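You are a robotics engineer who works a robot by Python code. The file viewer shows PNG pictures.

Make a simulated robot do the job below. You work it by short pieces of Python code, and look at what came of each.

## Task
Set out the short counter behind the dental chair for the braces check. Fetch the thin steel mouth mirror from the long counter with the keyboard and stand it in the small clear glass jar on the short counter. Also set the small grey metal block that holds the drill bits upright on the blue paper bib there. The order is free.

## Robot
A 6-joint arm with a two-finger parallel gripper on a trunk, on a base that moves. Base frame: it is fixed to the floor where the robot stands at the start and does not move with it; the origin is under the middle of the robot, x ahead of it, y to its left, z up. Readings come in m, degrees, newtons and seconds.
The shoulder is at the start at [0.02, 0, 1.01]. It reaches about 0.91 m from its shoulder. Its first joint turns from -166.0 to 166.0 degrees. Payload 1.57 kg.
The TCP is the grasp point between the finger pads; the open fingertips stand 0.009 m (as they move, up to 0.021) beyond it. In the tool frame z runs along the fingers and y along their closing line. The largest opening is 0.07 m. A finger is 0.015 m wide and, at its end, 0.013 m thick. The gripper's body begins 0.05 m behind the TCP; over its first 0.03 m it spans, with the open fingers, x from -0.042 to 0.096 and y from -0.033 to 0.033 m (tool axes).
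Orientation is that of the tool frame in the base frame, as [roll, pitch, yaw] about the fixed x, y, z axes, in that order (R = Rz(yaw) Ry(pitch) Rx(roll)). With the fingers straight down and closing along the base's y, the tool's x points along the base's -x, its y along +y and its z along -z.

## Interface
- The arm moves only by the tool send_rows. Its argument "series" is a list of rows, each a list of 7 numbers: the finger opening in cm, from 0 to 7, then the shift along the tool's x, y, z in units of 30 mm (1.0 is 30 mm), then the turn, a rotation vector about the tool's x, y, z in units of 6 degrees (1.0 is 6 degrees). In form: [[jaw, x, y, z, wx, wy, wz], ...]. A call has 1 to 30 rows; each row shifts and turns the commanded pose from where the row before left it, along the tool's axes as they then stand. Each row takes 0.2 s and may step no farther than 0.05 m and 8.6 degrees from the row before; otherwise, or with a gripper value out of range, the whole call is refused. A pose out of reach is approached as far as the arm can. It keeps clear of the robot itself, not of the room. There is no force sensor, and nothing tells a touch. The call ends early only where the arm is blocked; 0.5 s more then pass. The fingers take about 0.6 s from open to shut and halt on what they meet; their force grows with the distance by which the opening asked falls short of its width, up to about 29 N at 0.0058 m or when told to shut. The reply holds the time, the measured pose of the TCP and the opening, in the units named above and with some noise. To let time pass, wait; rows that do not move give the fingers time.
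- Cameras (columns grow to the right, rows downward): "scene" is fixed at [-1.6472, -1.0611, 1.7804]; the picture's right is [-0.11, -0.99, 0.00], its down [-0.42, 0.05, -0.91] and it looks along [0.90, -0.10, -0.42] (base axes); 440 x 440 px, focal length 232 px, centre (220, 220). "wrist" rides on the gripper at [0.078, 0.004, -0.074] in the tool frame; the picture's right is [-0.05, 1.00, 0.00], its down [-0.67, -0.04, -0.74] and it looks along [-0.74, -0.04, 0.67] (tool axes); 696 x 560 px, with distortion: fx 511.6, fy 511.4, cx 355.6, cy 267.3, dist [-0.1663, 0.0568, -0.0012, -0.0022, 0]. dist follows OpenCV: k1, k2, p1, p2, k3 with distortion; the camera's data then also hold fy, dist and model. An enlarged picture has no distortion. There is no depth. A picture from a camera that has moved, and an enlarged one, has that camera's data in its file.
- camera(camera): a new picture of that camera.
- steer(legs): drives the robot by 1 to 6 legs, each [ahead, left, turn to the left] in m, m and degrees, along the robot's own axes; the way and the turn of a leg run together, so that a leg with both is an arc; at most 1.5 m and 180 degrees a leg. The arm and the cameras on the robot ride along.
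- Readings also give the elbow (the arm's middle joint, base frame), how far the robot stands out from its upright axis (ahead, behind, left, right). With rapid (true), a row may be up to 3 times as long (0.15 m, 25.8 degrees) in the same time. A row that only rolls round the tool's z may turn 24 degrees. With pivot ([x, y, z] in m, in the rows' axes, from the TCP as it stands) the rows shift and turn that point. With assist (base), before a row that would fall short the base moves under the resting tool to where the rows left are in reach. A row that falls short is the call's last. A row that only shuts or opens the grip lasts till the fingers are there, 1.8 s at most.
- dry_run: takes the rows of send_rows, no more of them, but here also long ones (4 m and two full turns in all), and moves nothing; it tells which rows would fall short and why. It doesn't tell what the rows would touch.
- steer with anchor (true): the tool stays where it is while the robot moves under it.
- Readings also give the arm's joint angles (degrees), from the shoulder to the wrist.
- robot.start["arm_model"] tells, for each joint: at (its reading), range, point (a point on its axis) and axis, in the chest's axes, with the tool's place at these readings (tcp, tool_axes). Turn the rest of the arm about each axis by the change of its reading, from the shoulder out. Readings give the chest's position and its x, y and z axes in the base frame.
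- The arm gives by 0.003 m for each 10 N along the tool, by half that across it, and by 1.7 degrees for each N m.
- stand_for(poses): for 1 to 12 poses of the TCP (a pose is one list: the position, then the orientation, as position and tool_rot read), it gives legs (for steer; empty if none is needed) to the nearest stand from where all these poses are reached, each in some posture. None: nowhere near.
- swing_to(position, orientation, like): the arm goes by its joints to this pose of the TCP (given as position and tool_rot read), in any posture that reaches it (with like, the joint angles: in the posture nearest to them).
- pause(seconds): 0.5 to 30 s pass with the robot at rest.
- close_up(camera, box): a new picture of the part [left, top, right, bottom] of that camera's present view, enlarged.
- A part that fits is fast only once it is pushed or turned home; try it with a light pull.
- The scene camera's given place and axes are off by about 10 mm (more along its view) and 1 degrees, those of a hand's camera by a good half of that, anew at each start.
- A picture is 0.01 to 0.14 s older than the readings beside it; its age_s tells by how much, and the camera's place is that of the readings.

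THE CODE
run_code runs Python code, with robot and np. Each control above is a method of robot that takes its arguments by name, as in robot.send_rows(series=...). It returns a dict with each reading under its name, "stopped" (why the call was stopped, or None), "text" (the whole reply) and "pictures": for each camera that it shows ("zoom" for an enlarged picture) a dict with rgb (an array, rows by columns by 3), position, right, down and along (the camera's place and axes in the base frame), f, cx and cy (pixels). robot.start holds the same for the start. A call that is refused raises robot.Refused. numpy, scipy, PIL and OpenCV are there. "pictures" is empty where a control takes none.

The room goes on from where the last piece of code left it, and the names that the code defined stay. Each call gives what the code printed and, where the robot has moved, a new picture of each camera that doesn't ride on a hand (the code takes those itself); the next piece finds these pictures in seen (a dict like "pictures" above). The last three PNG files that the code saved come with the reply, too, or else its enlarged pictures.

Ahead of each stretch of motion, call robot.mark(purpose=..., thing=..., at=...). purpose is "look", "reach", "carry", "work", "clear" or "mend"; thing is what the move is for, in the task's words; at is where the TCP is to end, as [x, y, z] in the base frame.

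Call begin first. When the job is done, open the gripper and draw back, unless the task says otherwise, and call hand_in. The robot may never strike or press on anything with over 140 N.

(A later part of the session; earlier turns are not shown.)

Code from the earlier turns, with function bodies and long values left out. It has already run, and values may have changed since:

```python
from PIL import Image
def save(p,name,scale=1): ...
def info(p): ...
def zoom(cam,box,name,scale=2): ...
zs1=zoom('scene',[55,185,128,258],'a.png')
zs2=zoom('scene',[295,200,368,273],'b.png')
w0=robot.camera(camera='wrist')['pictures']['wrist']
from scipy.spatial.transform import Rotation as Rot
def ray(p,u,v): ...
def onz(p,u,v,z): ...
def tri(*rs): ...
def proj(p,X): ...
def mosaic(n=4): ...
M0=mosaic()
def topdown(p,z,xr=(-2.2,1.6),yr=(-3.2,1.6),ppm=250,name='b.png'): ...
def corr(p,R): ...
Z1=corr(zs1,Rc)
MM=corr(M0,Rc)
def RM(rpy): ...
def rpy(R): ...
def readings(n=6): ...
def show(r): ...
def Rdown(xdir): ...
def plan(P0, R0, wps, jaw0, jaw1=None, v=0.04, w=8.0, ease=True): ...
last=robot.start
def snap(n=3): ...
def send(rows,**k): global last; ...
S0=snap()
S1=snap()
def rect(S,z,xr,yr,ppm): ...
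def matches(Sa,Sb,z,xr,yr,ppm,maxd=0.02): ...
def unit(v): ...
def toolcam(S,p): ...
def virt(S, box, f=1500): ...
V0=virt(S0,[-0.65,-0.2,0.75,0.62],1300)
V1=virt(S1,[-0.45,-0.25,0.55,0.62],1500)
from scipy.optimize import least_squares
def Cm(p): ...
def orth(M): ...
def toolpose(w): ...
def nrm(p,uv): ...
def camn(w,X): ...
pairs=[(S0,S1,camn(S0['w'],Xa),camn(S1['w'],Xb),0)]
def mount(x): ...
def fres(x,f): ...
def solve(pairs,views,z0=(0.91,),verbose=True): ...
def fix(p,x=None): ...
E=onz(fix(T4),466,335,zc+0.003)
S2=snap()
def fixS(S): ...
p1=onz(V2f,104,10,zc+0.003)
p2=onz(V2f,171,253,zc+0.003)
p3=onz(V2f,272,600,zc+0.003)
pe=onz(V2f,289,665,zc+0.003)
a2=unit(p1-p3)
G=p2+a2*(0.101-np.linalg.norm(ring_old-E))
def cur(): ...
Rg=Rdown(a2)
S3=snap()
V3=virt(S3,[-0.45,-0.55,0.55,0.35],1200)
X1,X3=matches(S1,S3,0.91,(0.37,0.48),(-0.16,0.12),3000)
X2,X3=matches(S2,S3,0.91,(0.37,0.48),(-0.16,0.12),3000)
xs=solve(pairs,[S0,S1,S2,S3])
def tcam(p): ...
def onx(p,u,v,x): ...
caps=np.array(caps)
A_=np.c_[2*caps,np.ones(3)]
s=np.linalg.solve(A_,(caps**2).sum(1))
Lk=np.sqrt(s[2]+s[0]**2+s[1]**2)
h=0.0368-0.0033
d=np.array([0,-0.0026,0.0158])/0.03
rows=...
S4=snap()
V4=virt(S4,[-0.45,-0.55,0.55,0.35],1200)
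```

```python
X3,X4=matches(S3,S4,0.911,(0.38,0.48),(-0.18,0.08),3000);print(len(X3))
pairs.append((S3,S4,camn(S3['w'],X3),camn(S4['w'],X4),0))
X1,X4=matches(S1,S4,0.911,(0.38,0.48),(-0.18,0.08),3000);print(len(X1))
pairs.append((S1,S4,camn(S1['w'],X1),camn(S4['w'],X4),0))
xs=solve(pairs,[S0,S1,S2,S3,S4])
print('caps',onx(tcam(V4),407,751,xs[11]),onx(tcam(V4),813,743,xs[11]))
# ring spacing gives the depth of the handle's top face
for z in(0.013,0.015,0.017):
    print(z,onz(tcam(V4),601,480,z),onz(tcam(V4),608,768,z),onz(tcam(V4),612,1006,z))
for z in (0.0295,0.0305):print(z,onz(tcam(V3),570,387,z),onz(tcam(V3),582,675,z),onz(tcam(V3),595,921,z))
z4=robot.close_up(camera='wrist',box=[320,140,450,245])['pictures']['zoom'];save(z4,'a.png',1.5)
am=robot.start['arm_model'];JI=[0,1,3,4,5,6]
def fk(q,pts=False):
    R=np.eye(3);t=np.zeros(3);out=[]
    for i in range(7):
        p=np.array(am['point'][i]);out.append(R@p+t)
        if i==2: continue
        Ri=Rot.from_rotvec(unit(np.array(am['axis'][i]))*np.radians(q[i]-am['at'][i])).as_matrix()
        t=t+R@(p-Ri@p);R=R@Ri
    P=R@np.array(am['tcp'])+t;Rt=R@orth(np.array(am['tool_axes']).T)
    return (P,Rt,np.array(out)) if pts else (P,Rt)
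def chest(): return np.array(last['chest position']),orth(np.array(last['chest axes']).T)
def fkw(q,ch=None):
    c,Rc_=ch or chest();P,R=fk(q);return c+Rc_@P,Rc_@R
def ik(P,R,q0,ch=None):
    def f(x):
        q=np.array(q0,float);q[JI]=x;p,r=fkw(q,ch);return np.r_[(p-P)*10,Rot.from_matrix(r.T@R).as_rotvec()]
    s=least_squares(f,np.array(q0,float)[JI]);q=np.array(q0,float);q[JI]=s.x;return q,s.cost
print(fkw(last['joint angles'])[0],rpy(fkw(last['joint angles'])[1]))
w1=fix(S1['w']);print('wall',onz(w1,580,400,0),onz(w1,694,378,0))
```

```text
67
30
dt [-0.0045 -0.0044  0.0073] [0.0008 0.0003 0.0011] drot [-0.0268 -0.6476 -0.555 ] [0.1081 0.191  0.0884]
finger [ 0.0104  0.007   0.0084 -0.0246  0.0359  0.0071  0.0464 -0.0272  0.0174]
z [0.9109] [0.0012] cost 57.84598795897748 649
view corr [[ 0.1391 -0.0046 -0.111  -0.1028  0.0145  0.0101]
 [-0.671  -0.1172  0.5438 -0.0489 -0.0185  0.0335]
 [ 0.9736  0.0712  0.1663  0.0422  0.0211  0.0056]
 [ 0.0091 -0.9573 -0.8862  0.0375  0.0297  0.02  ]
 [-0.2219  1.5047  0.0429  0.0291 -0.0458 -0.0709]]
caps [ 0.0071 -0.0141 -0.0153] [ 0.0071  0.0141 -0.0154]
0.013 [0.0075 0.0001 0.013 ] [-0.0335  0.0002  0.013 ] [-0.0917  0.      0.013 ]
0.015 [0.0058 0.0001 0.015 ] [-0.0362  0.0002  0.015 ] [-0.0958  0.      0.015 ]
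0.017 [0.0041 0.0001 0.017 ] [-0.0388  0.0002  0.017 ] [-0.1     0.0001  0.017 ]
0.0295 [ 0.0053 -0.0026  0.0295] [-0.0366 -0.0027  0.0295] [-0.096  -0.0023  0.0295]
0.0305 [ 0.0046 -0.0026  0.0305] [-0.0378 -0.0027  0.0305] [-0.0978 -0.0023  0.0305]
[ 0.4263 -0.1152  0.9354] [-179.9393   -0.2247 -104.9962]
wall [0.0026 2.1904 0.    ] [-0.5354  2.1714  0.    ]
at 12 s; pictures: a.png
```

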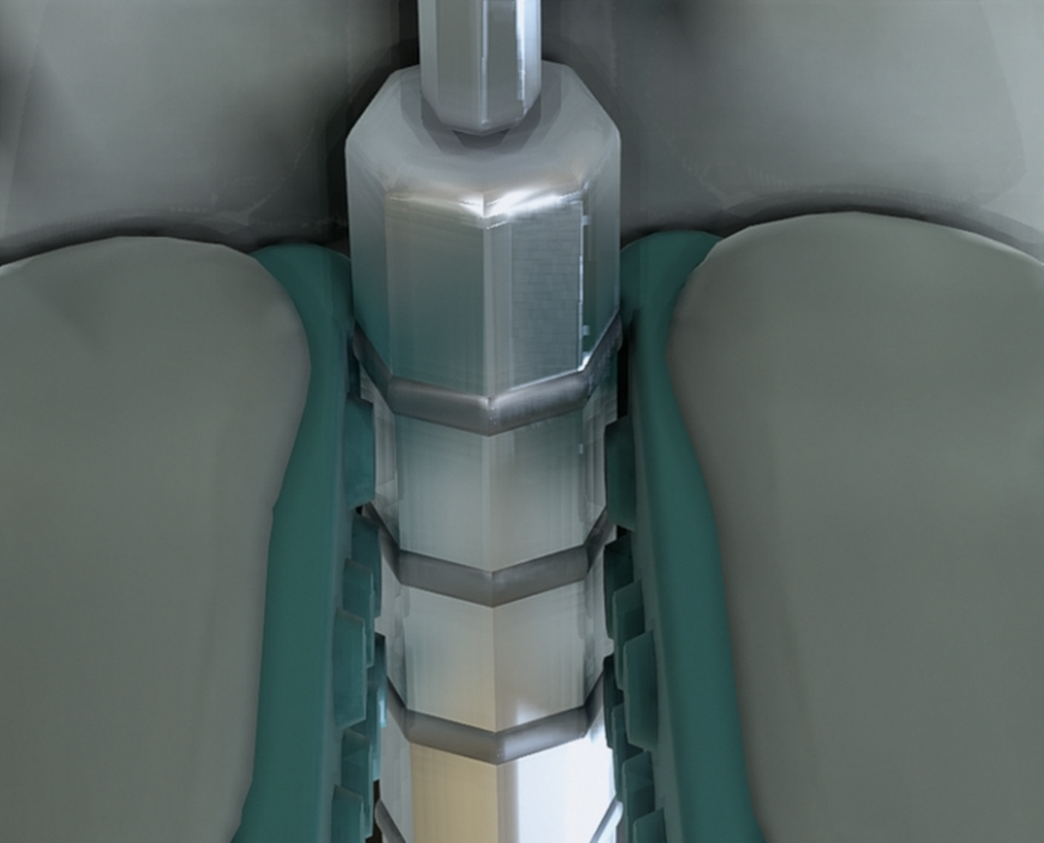

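```python
robot.mark(purpose='carry',thing='thin steel mouth mirror',at=[-0.04,-2.31,1.02])
P,R=cur()
send(plan(P,R,[(P+[-0.004,0,0.03],R),(P+[-0.02,0.01,0.11],R)],0,0,v=0.028))
S5=snap();V5=virt(S5,[-0.45,-0.55,0.55,0.35],1200);save(V5,'b.png')
def Rhor(yaw,pitch=0):
    # tool z along heading yaw, pitched down by pitch; tool x up
    y,p=np.radians([yaw,pitch]);z=np.array([np.cos(y)*np.cos(p),np.sin(y)*np.cos(p),-np.sin(p)]);x=np.array([np.cos(y)*np.sin(p),np.sin(y)*np.sin(p),np.cos(p)])
    return np.stack([x,np.cross(z,x),z],1)
for Pc,Rcar in (([0.08,0.33,1.3],Rhor(112,-12)),([0.1,0.33,1.25],Rhor(112,-12)),([0.1,0.33,1.35],Rhor(115,-12))):
  for q0 in([-50,-20,0,120,90,60,-90],[-50,-20,0,120,-90,60,-90],[-50,-20,0,120,90,-60,90],[-50,-20,0,120,-90,-60,-90]):
    q,c=ik(np.array(Pc),Rcar,q0);print(np.round(q,1),round(c,6),fk(q,True)[2][3]+chest()[0])
```

```text
stopped None | time 13.3 | position [0.4079, -0.1051, 1.0438] | tool_rot [-179.9, -0.2, -105.0] | opening 0.0068 | joint angles [15.2, 4.3, 0.0, 113.2, -0.3, 62.3, -90.1] | elbow [0.0826, -0.0123, 1.3715] | robot x, y, heading [-0.0005, 0.0021, 0.1] | stands out [0.458, 0.374, 0.327, 0.328] | 
[-50.2 -29.8   0.  139.1 112.1  68.4  63.3] 0.0 [-0.0742 -0.1127  1.343 ]
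[ -50.3  -29.8    0.   139.1  -67.9  -68.4 -116.7] 0.0 [-0.0742 -0.1128  1.343 ]
[-50.2 -29.8   0.  139.1 112.1  68.4  63.3] 0.0 [-0.0742 -0.1127  1.343 ]
[ -50.3  -29.8    0.   139.1  -67.9  -68.4 -116.7] 0.0 [-0.0742 -0.1128  1.343 ]
[-46.2 -23.9   0.  143.9 113.1  75.9  54.5] 0.0 [-0.058  -0.0808  1.3562]
[ -46.2  -23.9    0.   143.9  -66.9  -75.9 -125.5] 0.0 [-0.058  -0.0808  1.3562]
[-46.2 -23.9   0.  143.9 113.1  75.9  54.5] 0.0 [-0.058  -0.0808  1.3562]
[ -46.2  -23.9    0.   143.9  -66.9  -75.9 -125.5] 0.0 [-0.058  -0.0808  1.3562]
[-45.2 -27.2   0.  129.5 106.7  73.4  73.1] 0.0 [-0.0733 -0.0935  1.3492]
[ -45.2  -27.2    0.   129.5  -73.3  -73.4 -106.9] 0.0 [-0.0733 -0.0936  1.3492]
[-45.2 -27.2   0.  129.5 106.7  73.4  73.1] 0.0 [-0.0733 -0.0935  1.3492]
[ -45.2  -27.2    0.   129.5  -73.3  -73.4 -106.9] 0.0 [-0.0733 -0.0936  1.3492]
at 13 s; pictures: scene, b.png
```

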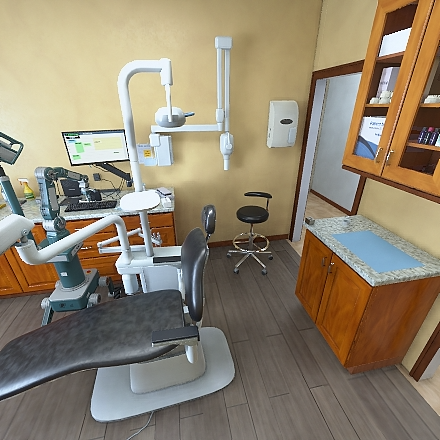

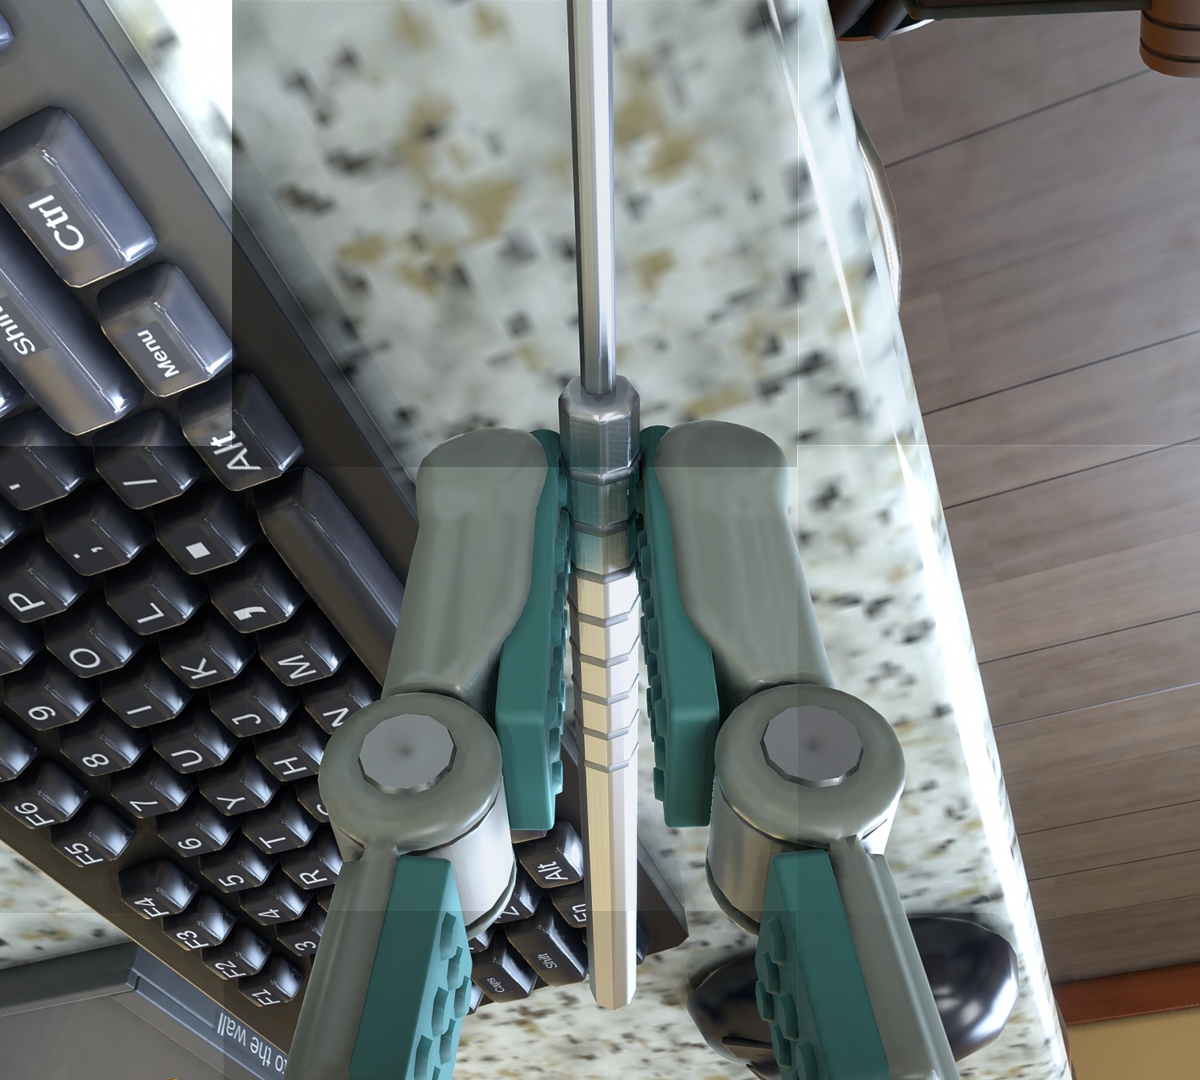

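```python
qn=np.array(last['joint angles'])
Pcar=np.array([0.08,0.33,1.33]);Rcar=Rhor(115,-14)
qA,_=ik(Pcar,Rcar,[-50,-30,0,135,112,68,63]);qB,_=ik(Pcar,Rcar,[-50,-30,0,135,-68,-68,-116])
print(qA,qB)
for q in(qA,qB):
    tot=0;Rp=None
    for s in np.linspace(0,1,9):
        P,R=fkw(qn+(q-qn)*s)
        if Rp is not None: tot+=np.degrees(Rot.from_matrix(Rp.T@R).magnitude())
        Rp=R;print(np.round(P,2),np.round(R[:,2],2),np.round(R[:,0],2))
    print(tot)
print(np.degrees(Rot.from_matrix(fkw(qn)[1].T@Rcar).magnitude()))
```

```text
[-49.4283 -28.9004   0.     134.7825 111.1897  71.3607  67.5075] [ -49.4341  -28.9045    0.      134.7939  -68.8078  -71.3545 -112.4974]
[ 0.41 -0.11  1.05] [ 0.   -0.01 -1.  ] [-0.26 -0.97  0.  ]
[ 0.4  -0.01  1.06] [ 0.05  0.21 -0.98] [-0.54 -0.82 -0.2 ]
[0.38 0.09 1.09] [ 0.05  0.42 -0.91] [-0.76 -0.57 -0.31]
[0.35 0.17 1.12] [ 0.01  0.61 -0.79] [-0.92 -0.3  -0.25]
[0.3  0.24 1.15] [-0.06  0.77 -0.63] [-1.   -0.09 -0.02]
[0.25 0.29 1.2 ] [-0.15  0.89 -0.44] [-0.95 -0.    0.32]
[0.19 0.32 1.24] [-0.26  0.94 -0.22] [-0.74 -0.04  0.67]
[0.13 0.34 1.29] [-0.35  0.94  0.01] [-0.37 -0.15  0.92]
[0.08 0.33 1.33] [-0.41  0.88  0.24] [ 0.1  -0.22  0.97]
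192.13385342111116
[ 0.41 -0.11  1.05] [ 0.   -0.01 -1.  ] [-0.26 -0.97  0.  ]
[ 0.45 -0.07  1.07] [ 0.3  -0.15 -0.94] [-0.01 -0.99  0.15]
[ 0.49 -0.02  1.11] [ 0.61 -0.13 -0.78] [ 0.22 -0.92  0.33]
[0.5  0.06 1.16] [ 0.83  0.04 -0.56] [ 0.38 -0.78  0.51]
[0.48 0.15 1.22] [ 0.89  0.32 -0.31] [ 0.45 -0.59  0.67]
[0.42 0.24 1.27] [ 0.77  0.64 -0.08] [ 0.42 -0.41  0.81]
[0.32 0.31 1.3 ] [0.46 0.88 0.11] [ 0.33 -0.28  0.9 ]
[0.2  0.34 1.32] [0.04 0.98 0.21] [ 0.21 -0.22  0.95]
[0.08 0.33 1.33] [-0.41  0.88  0.24] [ 0.1  -0.22  0.97]
212.4403353600343
155.75693867295502
at 13 s; pictures: none, as the robot has not moved
```

```python
last=robot.swing_to(position=[float(v) for v in Pcar],orientation=[float(v) for v in rpy(Rcar)],like=[float(v) for v in qA]);show(last)
S6=snap();V6=virt(S6,[-0.75,-0.56,0.72,0.5],900);save(V6,'a.png')
topdown(fix(V6),0,xr=(-2.4,1.0),yr=(-0.4,2.8),ppm=250,name='b.png')
```

```text
Traceback (most recent call last):
  File "code22", line 1, in <module>
    last=robot.swing_to(position=[float(v) for v in Pcar],orientation=[float(v) for v in rpy(Rcar)],like=[float(v) for v in qA]);show(last)
Refused: it found no way there; nothing moved
at 13 s; pictures: scene
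```

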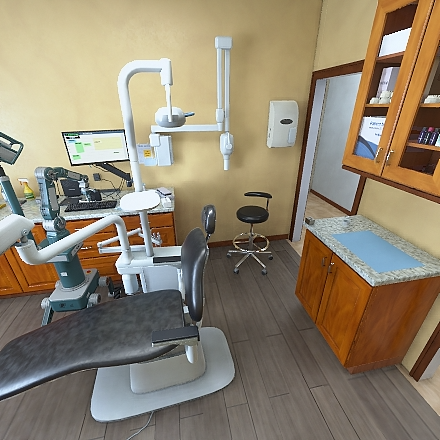

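```python
def jrows(q0,q1,jaw=0,k=8):
    P0,R0=cur();Pf,Rf=fkw(q0)
    wps=[]
    for s in np.linspace(0,1,k+1)[1:]:
        P,R=fkw(q0+(q1-q0)*s);wps.append((P,R))
    return plan(P0,R0,wps,jaw,jaw,v=0.042,w=8.2)
rows=jrows(qn,qA);print(len(rows));print(robot.dry_run(series=rows)['text'])
rows2=plan(*cur(),[(np.array([0.31,0.19,1.2]),Rot.from_matrix([cur()[1],Rcar]).mean().as_matrix()),(Pcar,Rcar)],0,0,v=0.042,w=8.2);print(len(rows2));print(robot.dry_run(series=rows2)['text'])
def follow(rows,q0):
    P,R=cur();q=np.array(q0,float);out=[]
    for r in rows:
        P=P+R@np.array(r[1:4])*0.03;R=R@Rot.from_rotvec(np.radians(np.array(r[4:7])*6)).as_matrix()
        q,c=ik(P,R,q);out.append(np.r_[q,P])
    return np.array(out)
print(np.round(follow(rows2,qn),2))
```

```text
24
every row is in reach
20
would fall short: row 8, 9, 10, 11, 12, 13, 15 (row 8: joint 5 at its end (1 is at the shoulder); short by 0.023 m and 5.0 degrees; another posture of the arm reaches the last pose; with assist the robot looks for a place from which the rows are in reach)
[[ 11.73   4.69   0.   111.42  -1.36  67.31 -83.47   0.4   -0.08   1.05]
 [  6.07   5.52   0.   107.87  -1.63  76.8  -72.92   0.4   -0.05   1.07]
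 [  1.2    6.83   0.   104.24  -0.25  85.91 -63.52   0.39  -0.01   1.09]
 [ -2.94   8.34   0.   100.79   2.45  94.36 -54.69   0.38   0.03   1.11]
 [ -6.41   9.82   0.    97.77   6.32 101.96 -46.03   0.37   0.06   1.12]
 [ -9.31  11.09   0.    95.37  11.27 108.55 -37.23   0.36   0.09   1.14]
 [-11.72  12.01   0.    93.78  17.24 113.98 -28.15   0.35   0.12   1.16]
 [-13.7   12.44   0.    93.1   24.12 118.14 -18.77   0.34   0.15   1.17]
 [-15.33  12.33   0.    93.4   31.69 120.99  -9.21   0.32   0.17   1.19]
 [-16.65  11.62   0.    94.67  39.67 122.57   0.3    0.31   0.19   1.2 ]
 [-17.95  10.15   0.    97.06  47.92 122.78   9.68   0.29   0.21   1.22]
 [-19.42   7.85   0.   100.5   56.23 121.65  18.74   0.27   0.23   1.23]
 [-21.13   4.78   0.   104.78  64.41 119.27  27.29   0.25   0.25   1.25]
 [-23.2    0.96   0.   109.68  72.38 115.75  35.29   0.23   0.27   1.26]
 [-25.76  -3.56   0.   114.96  80.14 111.05  42.76   0.2    0.28   1.27]
 [-29.04  -8.78   0.   120.35  87.71 105.01  49.78   0.18   0.3    1.29]
 [-33.36 -14.63   0.   125.56  95.11  97.31  56.34   0.15   0.31   1.3 ]
 [-39.22 -21.02   0.   130.29 102.36  87.35  62.26   0.12   0.32   1.31]
 [-45.54 -26.3    0.   133.46 108.16  77.26  66.11   0.09   0.33   1.32]
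 [-49.43 -28.9    0.   134.78 111.19  71.36  67.51   0.08   0.33   1.33]]
at 13 s; pictures: scene
```

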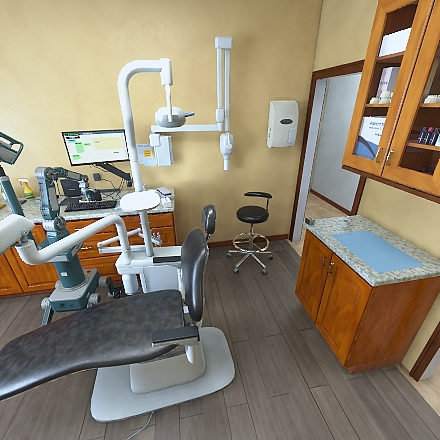

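```python
print('mast',onz(MM,140,985,0.85),proj(MM,Pcar))
send(rows)
S6=snap();V6=virt(S6,[-0.75,-0.56,0.72,0.5],900);save(V6,'a.png')
topdown(fix(V6),0,xr=(-2.4,1.0),yr=(-0.4,2.8),ppm=250,name='b.png')
```

```text
mast [-0.0342  0.1517  0.85  ] [[-25.1344 719.4829]]
stopped None | time 18.8 | position [0.0792, 0.332, 1.3302] | tool_rot [2.0, -75.8, -67.1] | opening 0.0068 | joint angles [-49.7, -29.0, 0.0, 134.6, 111.3, 71.1, 67.2] | elbow [-0.0712, -0.1091, 1.3446] | robot x, y, heading [-0.0005, 0.0021, 0.1] | stands out [0.365, 0.375, 0.358, 0.328] |
at 19 s; pictures: scene, a.png, b.png
```

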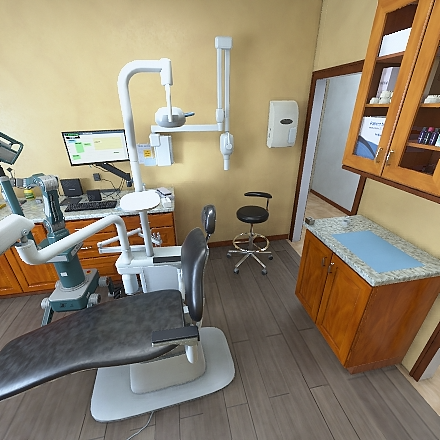

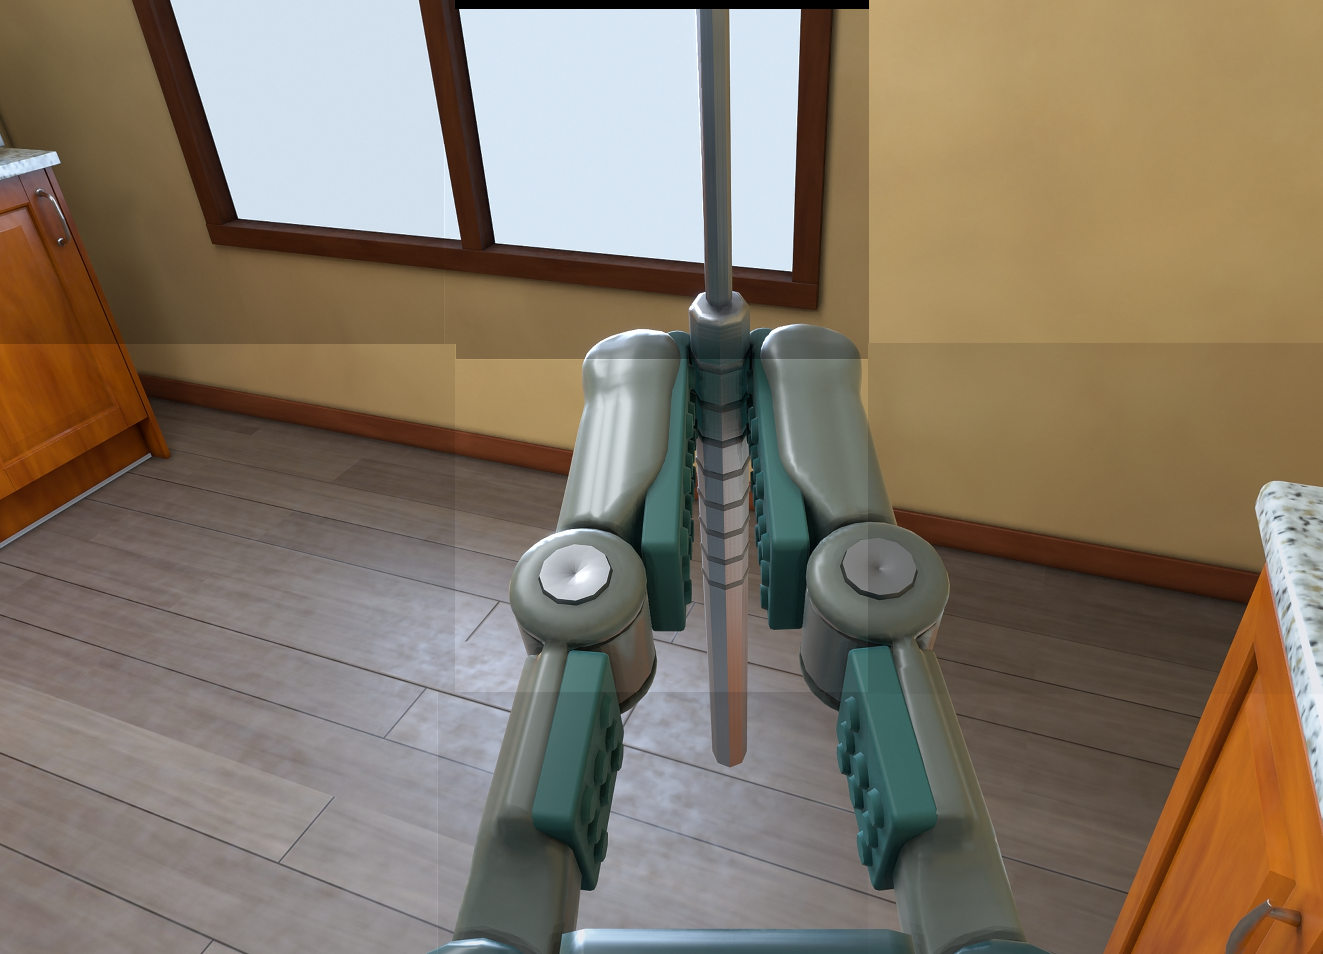

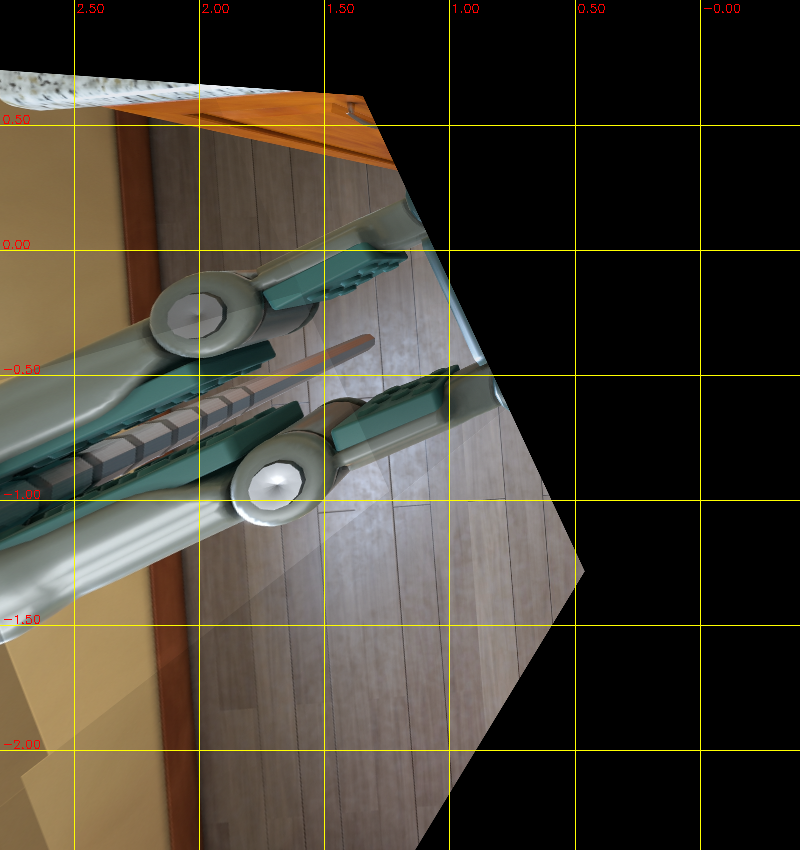

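```python
V6f=fix(V6)
print('far cabinet',onz(V6f,168,457,0),onz(V6f,2,545,0),onz(V6f,58,153,0.911))
print('long counter end',onz(V6f,1268,483,0.911),onz(V6f,1322,640,0.911))
print('floor line',onz(V6f,2,753,0),onz(V6f,440,930,0),onz(V6f,2,566,0),onz(V6f,520,725,0))
M1=mosaic()
Image.fromarray(M1['rgb'][500:1760,0:1000]).save('a.png')
zs7=zoom('scene',[20,255,130,365],'b.png',2.5)
# correspondences: zs1 (x2 px) to known points
w0f=fix(w0)
K1=[((253,337),E+[0,0,0.001]),((455,160),np.array([0.2151,-0.2294,1.1255])),((436,343),np.array([0.3855,-0.1047,0.9188]))]
for uv,X in K1: print(uv,proj(zs1,X)[0]*2,proj(Z1,X)[0]*2)
print(onz(fix(V1),765,785,0.911),onz(w0f,327,290,0.911))
```

```text
far cabinet [-2.4242  1.6856  0.    ] [-2.4476  1.1771  0.    ] [-2.3557  1.6868  0.911 ]
long counter end [0.2788 1.1227 0.911 ] [0.306  0.9025 0.911 ]
floor line [-1.7091  0.7262  0.    ] [-0.6497  0.803   0.    ] [-2.3512  1.1182  0.    ] [-0.7817  1.2248  0.    ]
(253, 337) [221.946  380.0071] [246.5326 338.7898]
(455, 160) [431.3259 198.1165] [454.5061 158.6434]
(436, 343) [409.3501 384.8277] [432.578  344.7798]
[0.4593 0.1787 0.911 ] [ 0.4929 -0.279   0.911 ]
at 19 s; pictures: a.png, b.png
```

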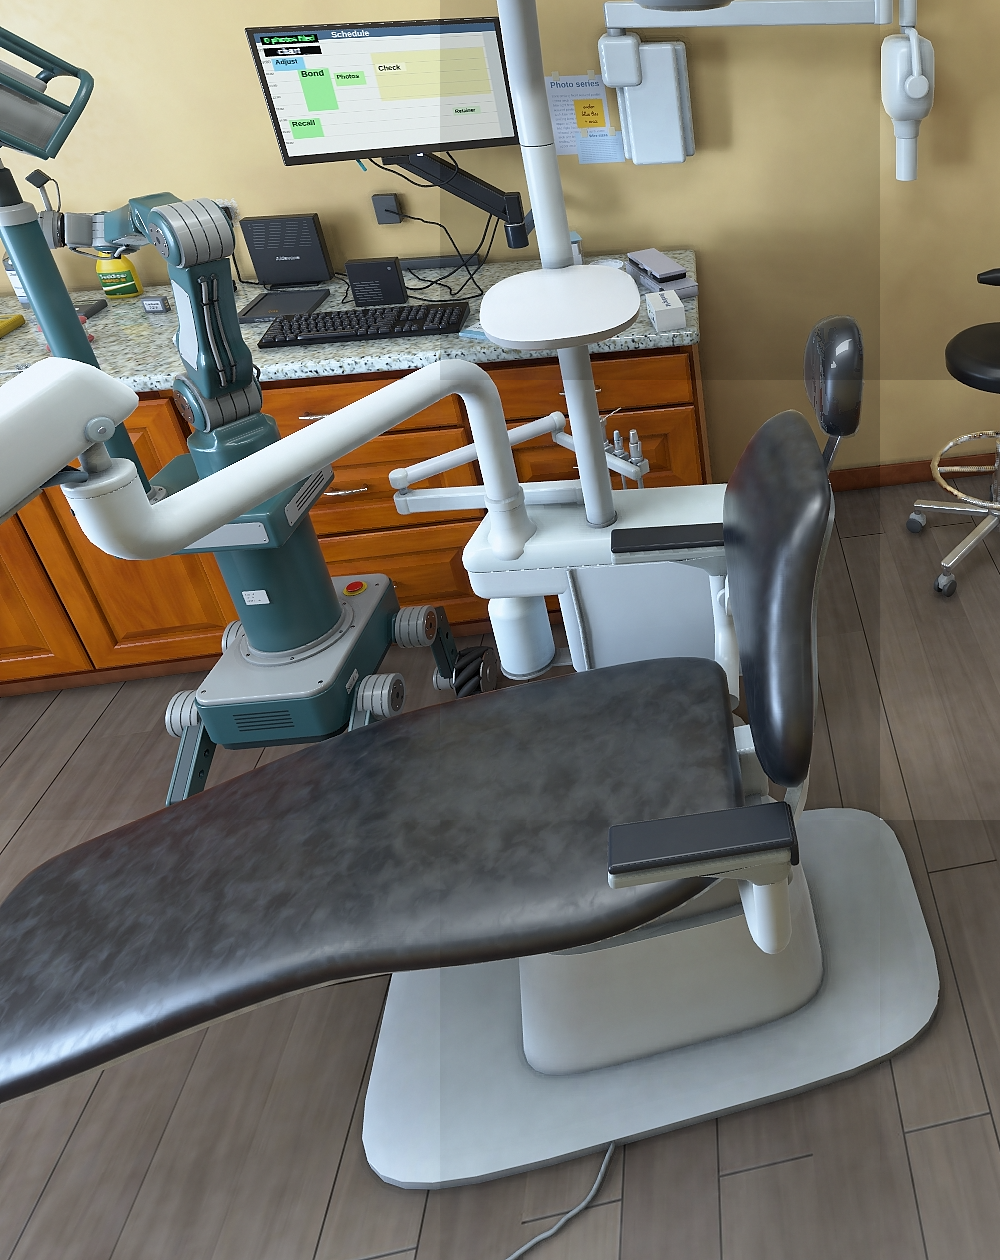

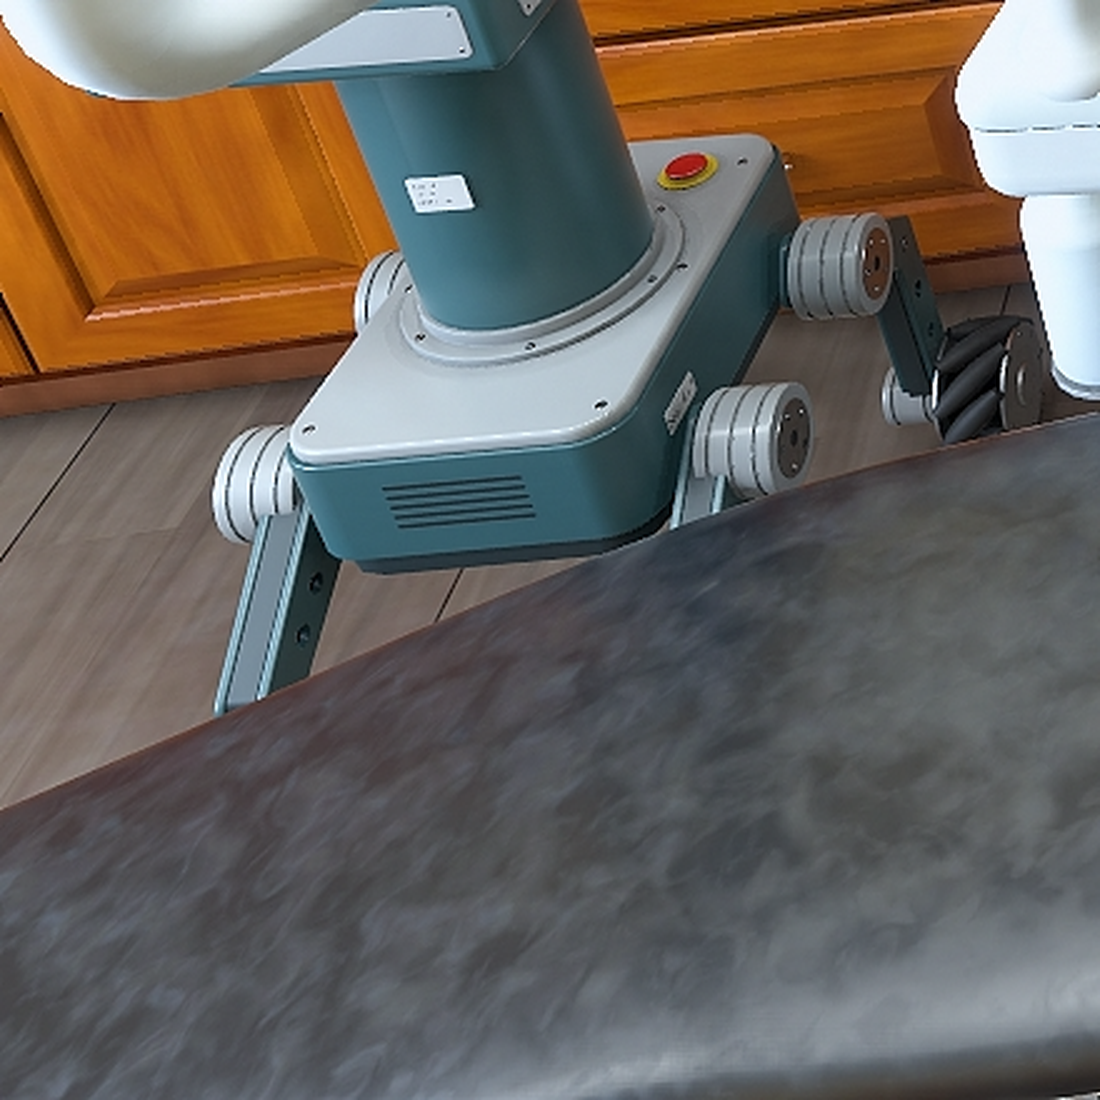

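```python
verts=[((1251,292),(1153,955)),((1290,2),(1252,283)),((1497,1150),(1380,1470)),((1512,3),(1368,655)),((1736,3),(1523,705)),((1333,1012),(1261,1295)),((1228,915),(1180,1172))]
pts=[(zs1,(uv[0]/2,uv[1]/2),X) for uv,X in K1]+[(M0,(259,849),np.array([0.4593,0.1787,0.911]))]
def scorr(p,x):
    q=corr(p,Rot.from_rotvec(x[3:6]).as_matrix());q['position']=np.array(p['position'])+x[:3];return q
def f(x):
    res=list(x[:3]/0.012)+list(x[3:]/0.02)
    m=scorr(M0,x)
    for a_,b_ in verts:
        n=np.cross(ray(m,*a_)[1],ray(m,*b_)[1]);res.append(n[2]/0.0012)
    for p,uv,X in pts: res+=list((proj(scorr(p,x),X)[0]-uv)/p['f']/0.0012)
    return res
s=least_squares(f,np.zeros(6),x_scale=0.01);xsc=s.x;print(xsc[:3],np.degrees(xsc[3:]),np.round(s.fun,1))
MM=scorr(M0,xsc)
def P_(name,uvs,z): print(name,z,[tuple(np.round(onz(MM,*uv,z)[:2],3).tolist()) for uv in uvs])
P_('plate',[(400,1688),(362,1640),(385,1480),(880,1565),(940,1500),(935,1440),(895,1325),(850,1308)],0.01)
for z in(0.45,0.55,0.65):
    P_('seat far',[(700,1158),(560,1175),(400,1215),(200,1295),(50,1358),(0,1410)],z)
    P_('seat near',[(600,1440),(400,1465),(200,1510),(0,1590)],z)
P_('short top',[(1212,887),(1492,1130),(1448,860),(1759,1095)],0.911)
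P_('bib',[(1322,937),(1476,921),(1702,1062),(1513,1091)],0.911)
P_('kick',[(1407,1497),(1605,1452)],0)
P_('door bottom',[(1380,1470),(1180,1172)],0.1)
P_('stool',[(945,1095),(1057,1100),(915,1030)],0)
P_('long kick',[(0,1196),(220,1168),(480,1132)],0)
P_('long door bottom',[(0,1180),(95,1168),(215,1155)],0.1)
P_('wheel',[(490,1170)],0.075)
print('block',onz(scorr(zs2,xsc),85,151,0.911),'jar',onz(scorr(zs2,xsc),305,152,0.911))
topdown(MM,0.0,xr=(-1.3,1.2),yr=(-2.7,1.1),ppm=320,name='a.png')
```

```text
[-0.0102 -0.0323  0.001 ] [0.1269 0.5441 1.2036] [-0.8 -2.7  0.1  0.1  0.5  1.1  1.  -1.7 -0.5 -1.3  0.   0.8  0.9  2.
  0.1  1.2 -0.3  1.8  0.2 -4.6  0. ]
plate 0.01 [(-0.825, -0.413), (-0.753, -0.328), (-0.488, -0.266), (-0.722, -1.18), (-0.623, -1.3), (-0.51, -1.308), (-0.244, -1.258), (-0.191, -1.162)]
seat far 0.45 [(-0.165, -0.863), (-0.187, -0.588), (-0.266, -0.309), (-0.422, -0.034), (-0.527, 0.137), (-0.615, 0.151)]
seat near 0.45 [(-0.748, -0.764), (-0.759, -0.485), (-0.797, -0.234), (-0.876, -0.034)]
seat far 0.55 [(-0.277, -0.88), (-0.298, -0.626), (-0.371, -0.368), (-0.515, -0.113), (-0.612, 0.045), (-0.693, 0.057)]
seat near 0.55 [(-0.817, -0.789), (-0.826, -0.53), (-0.862, -0.298), (-0.935, -0.114)]
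seat far 0.65 [(-0.389, -0.898), (-0.408, -0.664), (-0.475, -0.427), (-0.608, -0.193), (-0.697, -0.047), (-0.771, -0.036)]
seat near 0.65 [(-0.885, -0.814), (-0.894, -0.576), (-0.926, -0.363), (-0.994, -0.193)]
short top 0.911 [(0.048, -1.966), (-0.731, -2.033), (0.131, -2.556), (-0.697, -2.473)]
bib 0.911 [(-0.184, -2.085), (-0.151, -2.423), (-0.616, -2.461), (-0.654, -2.122)]
kick 0 [(-0.694, -2.167), (-0.651, -2.6)]
door bottom 0.1 [(-0.699, -2.086), (0.061, -2.016)]
stool 0 [(0.541, -1.494), (0.487, -1.822), (0.884, -1.448)]
long kick 0 [(0.371, 1.017), (0.424, 0.502), (0.505, -0.155)]
long door bottom 0.1 [(0.315, 0.94), (0.338, 0.73), (0.359, 0.451)]
wheel 0.075 [(0.262, -0.263)]
block [-0.0172 -1.9901  0.911 ] jar [-0.0493 -2.2894  0.911 ]
at 19 s; pictures: a.png
```

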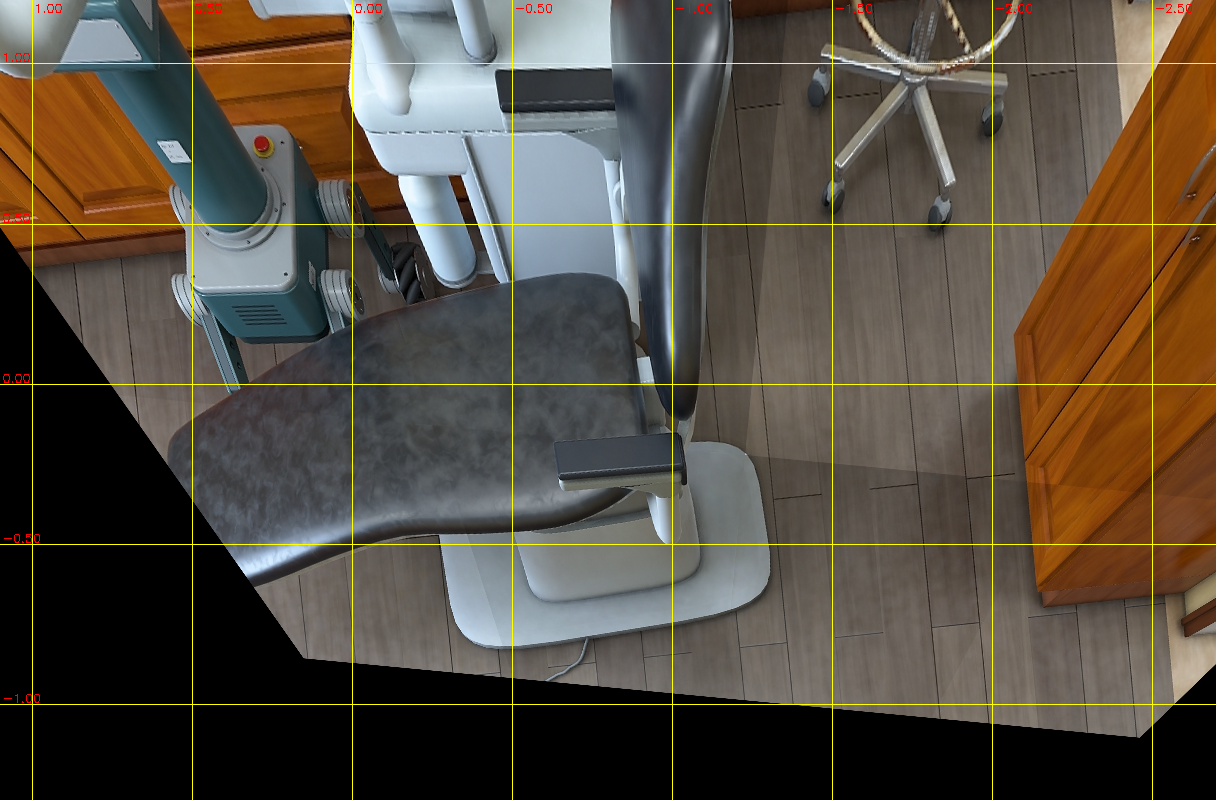

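```python
def longrows(P0,R0,wps,jaw=0):
    rows=[];P,R=P0,R0
    for Pn,Rn in wps:
        rows.append([float(jaw)]+list(map(float,R.T@(np.array(Pn)-P)/0.03))+list(map(float,np.degrees(Rot.from_matrix(R.T@Rn).as_rotvec())/6)));P,R=np.array(Pn),Rn
    return rows
P,R=cur()
for tgt,yaw in(([-0.15,0.63,1.11],128),([-0.05,0.62,1.11],120),([0.1,0.62,1.11],110),([-0.3,0.6,1.11],140)):
    t=np.array(tgt);wps=[(t,Rhor(yaw)),(t-[0,0,0.09],Rhor(yaw))]
    print(tgt,robot.dry_run(series=longrows(P,R,wps))['text'],np.round(ik(t-[0,0,0.09],Rhor(yaw),[-90,20,0,100,135,50,35])[0],1))
for z in(0.85,0.95,1.05,1.15): print(z,onz(MM,100,975,z),onz(MM,0,900,z+0.12))
```

```text
[-0.15, 0.63, 1.11] would fall short: row 1, 2 (row 1: the arm would meet the robot's body; short by 0.1 m and 4.0 degrees; no clear posture reaches the last pose from here; it does with the base -0.071 m ahead and 0.071 to the left; it does with the tool turned by [0.0, 0.0, 15.0] degrees about the base axes; with assist the robot looks for a place from which the rows are in reach) [-96.2  34.8   0.  108.7 142.3  59.7  21.3]
[-0.05, 0.62, 1.11] every row is in reach [-86.7  31.9   0.  114.3 141.7  62.4  20.1]
[0.1, 0.62, 1.11] every row is in reach [-71.6  32.8   0.  112.5 136.1  63.6  23.2]
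[-0.3, 0.6, 1.11] would fall short: row 1, 2 (row 1: the arm would meet the robot's body; short by 0.235 m and 13.0 degrees; no clear posture reaches the last pose from here; it does with the base 0.1 m ahead and 0.0 to the left; it does with the tool turned by [0.0, 0.0, 15.0] degrees about the base axes; with assist the robot looks for a place from which the rows are in reach) [-110.    37.5    0.   103.2  143.3   56.8   22.2]
0.85 [0.0023 0.2539 0.85  ] [0.1038 0.4579 0.97  ]
0.95 [-0.1759  0.1092  0.95  ] [-0.1133  0.2667  1.07  ]
1.05 [-0.3541 -0.0354  1.05  ] [-0.3303  0.0755  1.17  ]
1.15 [-0.5323 -0.1801  1.15  ] [-0.5474 -0.1157  1.27  ]
at 19 s; pictures: scene
```

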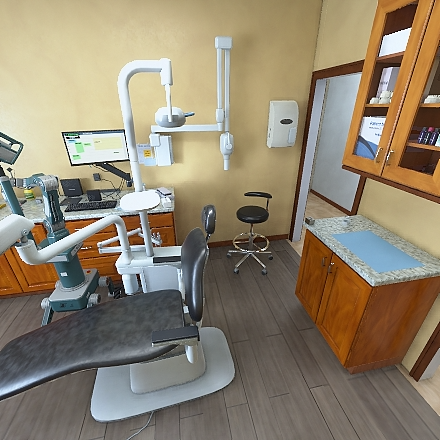

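```python
def arc(pose,leg):
    x,y,h=pose;a_,l_,t=leg;t_=np.radians(t);h_=np.radians(h)
    if abs(t_)<1e-6: d=np.array([a_,l_])
    else: d=np.array([[np.sin(t_),-(1-np.cos(t_))],[1-np.cos(t_),np.sin(t_)]])@[a_,l_]/t_
    d=np.array([[np.cos(h_),-np.sin(h_)],[np.sin(h_),np.cos(h_)]])@d
    return np.array([x+d[0],y+d[1],h+t])
def legto(pose,tgt):
    t=tgt[2]-pose[2];t_=np.radians(t);h_=np.radians(pose[2])
    d=np.array([[np.cos(h_),np.sin(h_)],[-np.sin(h_),np.cos(h_)]])@(np.array(tgt[:2])-pose[:2])
    if abs(t_)>1e-6: d=np.linalg.solve(np.array([[np.sin(t_),-(1-np.cos(t_))],[1-np.cos(t_),np.sin(t_)]])/t_,d)
    return [float(d[0]),float(d[1]),float(t)]
def drive(legs,**k):
    global last
    last=robot.steer(legs=legs,**k);show(last);print(last['text'][:300] if last['stopped'] else '')
p0=np.array(last['robot x, y, heading'])
legs=[[-0.15,0.82,0.0],[-0.2,0.86,78.0]]
p=p0
for l in legs: p=arc(p,l);print(p)
robot.mark(purpose='carry',thing='thin steel mouth mirror',at=[-0.05,-2.29,1.02])
drive(legs)
S7=snap();V7=virt(S7,[-0.75,-0.56,0.72,0.5],900);save(V7,'a.png')
topdown(fix(V7),0,xr=(-3.2,0.2),yr=(-1.6,2.4),ppm=220,name='b.png')
```

```text
[-0.1519  0.8218  0.1   ]
[-0.7969  1.3223 78.1   ]
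stopped None | time 28.1 | position [-1.0943, 1.4822, 1.3298] | tool_rot [1.9, -76.0, 10.0] | opening 0.0068 | joint angles [-49.5, -28.9, 0.0, 134.6, 111.3, 71.2, 67.2] | elbow [-0.6987, 1.2356, 1.3455] | robot x, y, heading [-0.7848, 1.3277, 77.0] | stands out [0.368, 0.363, 0.359, 0.322] |
at 28 s; pictures: scene, a.png, b.png
```

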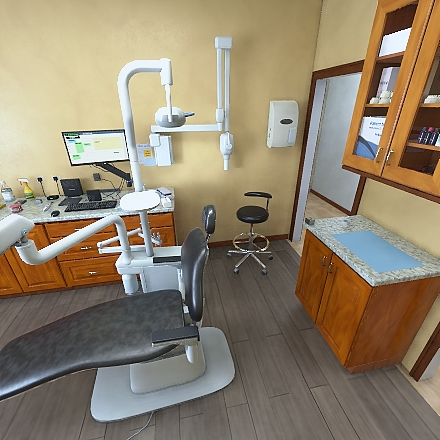

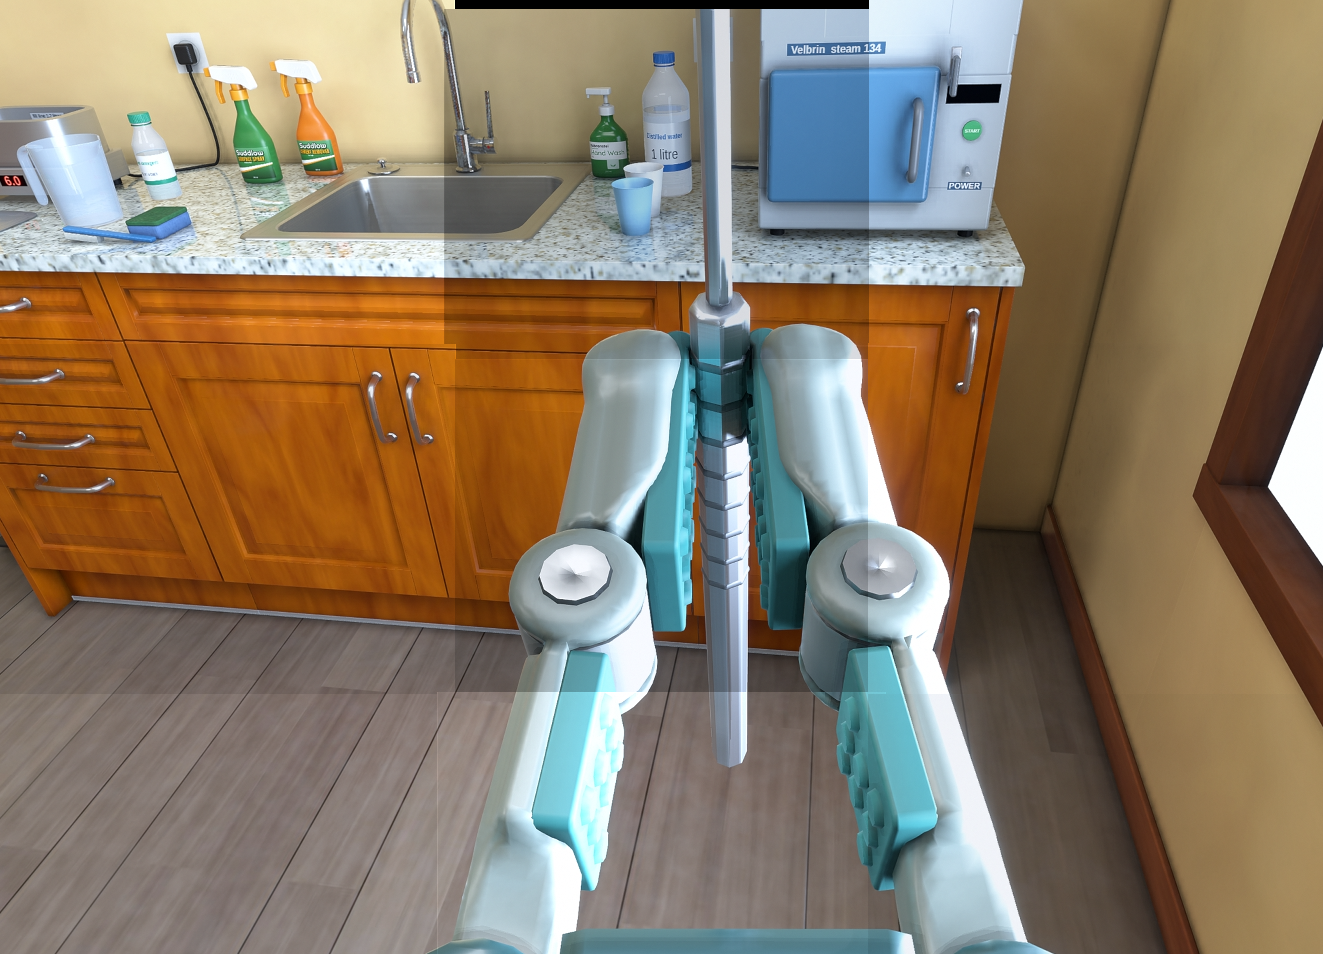

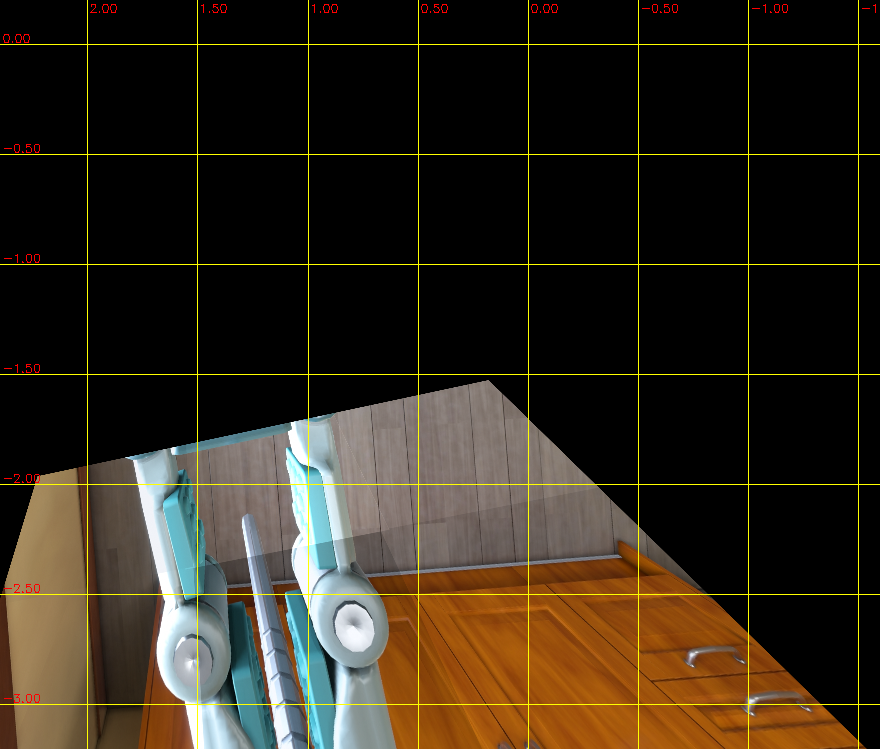

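```python
p0=np.array(last['robot x, y, heading'])
l=legto(p0,[-1.58,0.88,160]);print(l,[np.round(arc(p0,np.array(l)*s),2) for s in(.25,.5,.75)])
drive([l])
S8=snap();V8=virt(S8,[-0.75,-0.56,0.72,0.5],900);save(V8,'a.png')
topdown(fix(V8),0,xr=(-3.0,0.4),yr=(-3.0,0.8),ppm=240,name='b.png')
```

```text
[-0.01531412045001826, 0.9974116025819171, 83.0] [array([-1.03,  1.34, 97.75]), array([ -1.27,   1.25, 118.5 ]), array([ -1.46,   1.1 , 139.25])]
stopped None | time 33.8 | position [-1.785, 0.6049, 1.33] | tool_rot [1.9, -76.0, 92.1] | opening 0.0068 | joint angles [-49.5, -28.9, 0.0, 134.6, 111.3, 71.2, 67.2] | elbow [-1.4828, 0.9606, 1.3444] | robot x, y, heading [-1.5914, 0.8859, 159.2] | stands out [0.374, 0.364, 0.359, 0.323] |
at 34 s; pictures: scene, a.png, b.png
```

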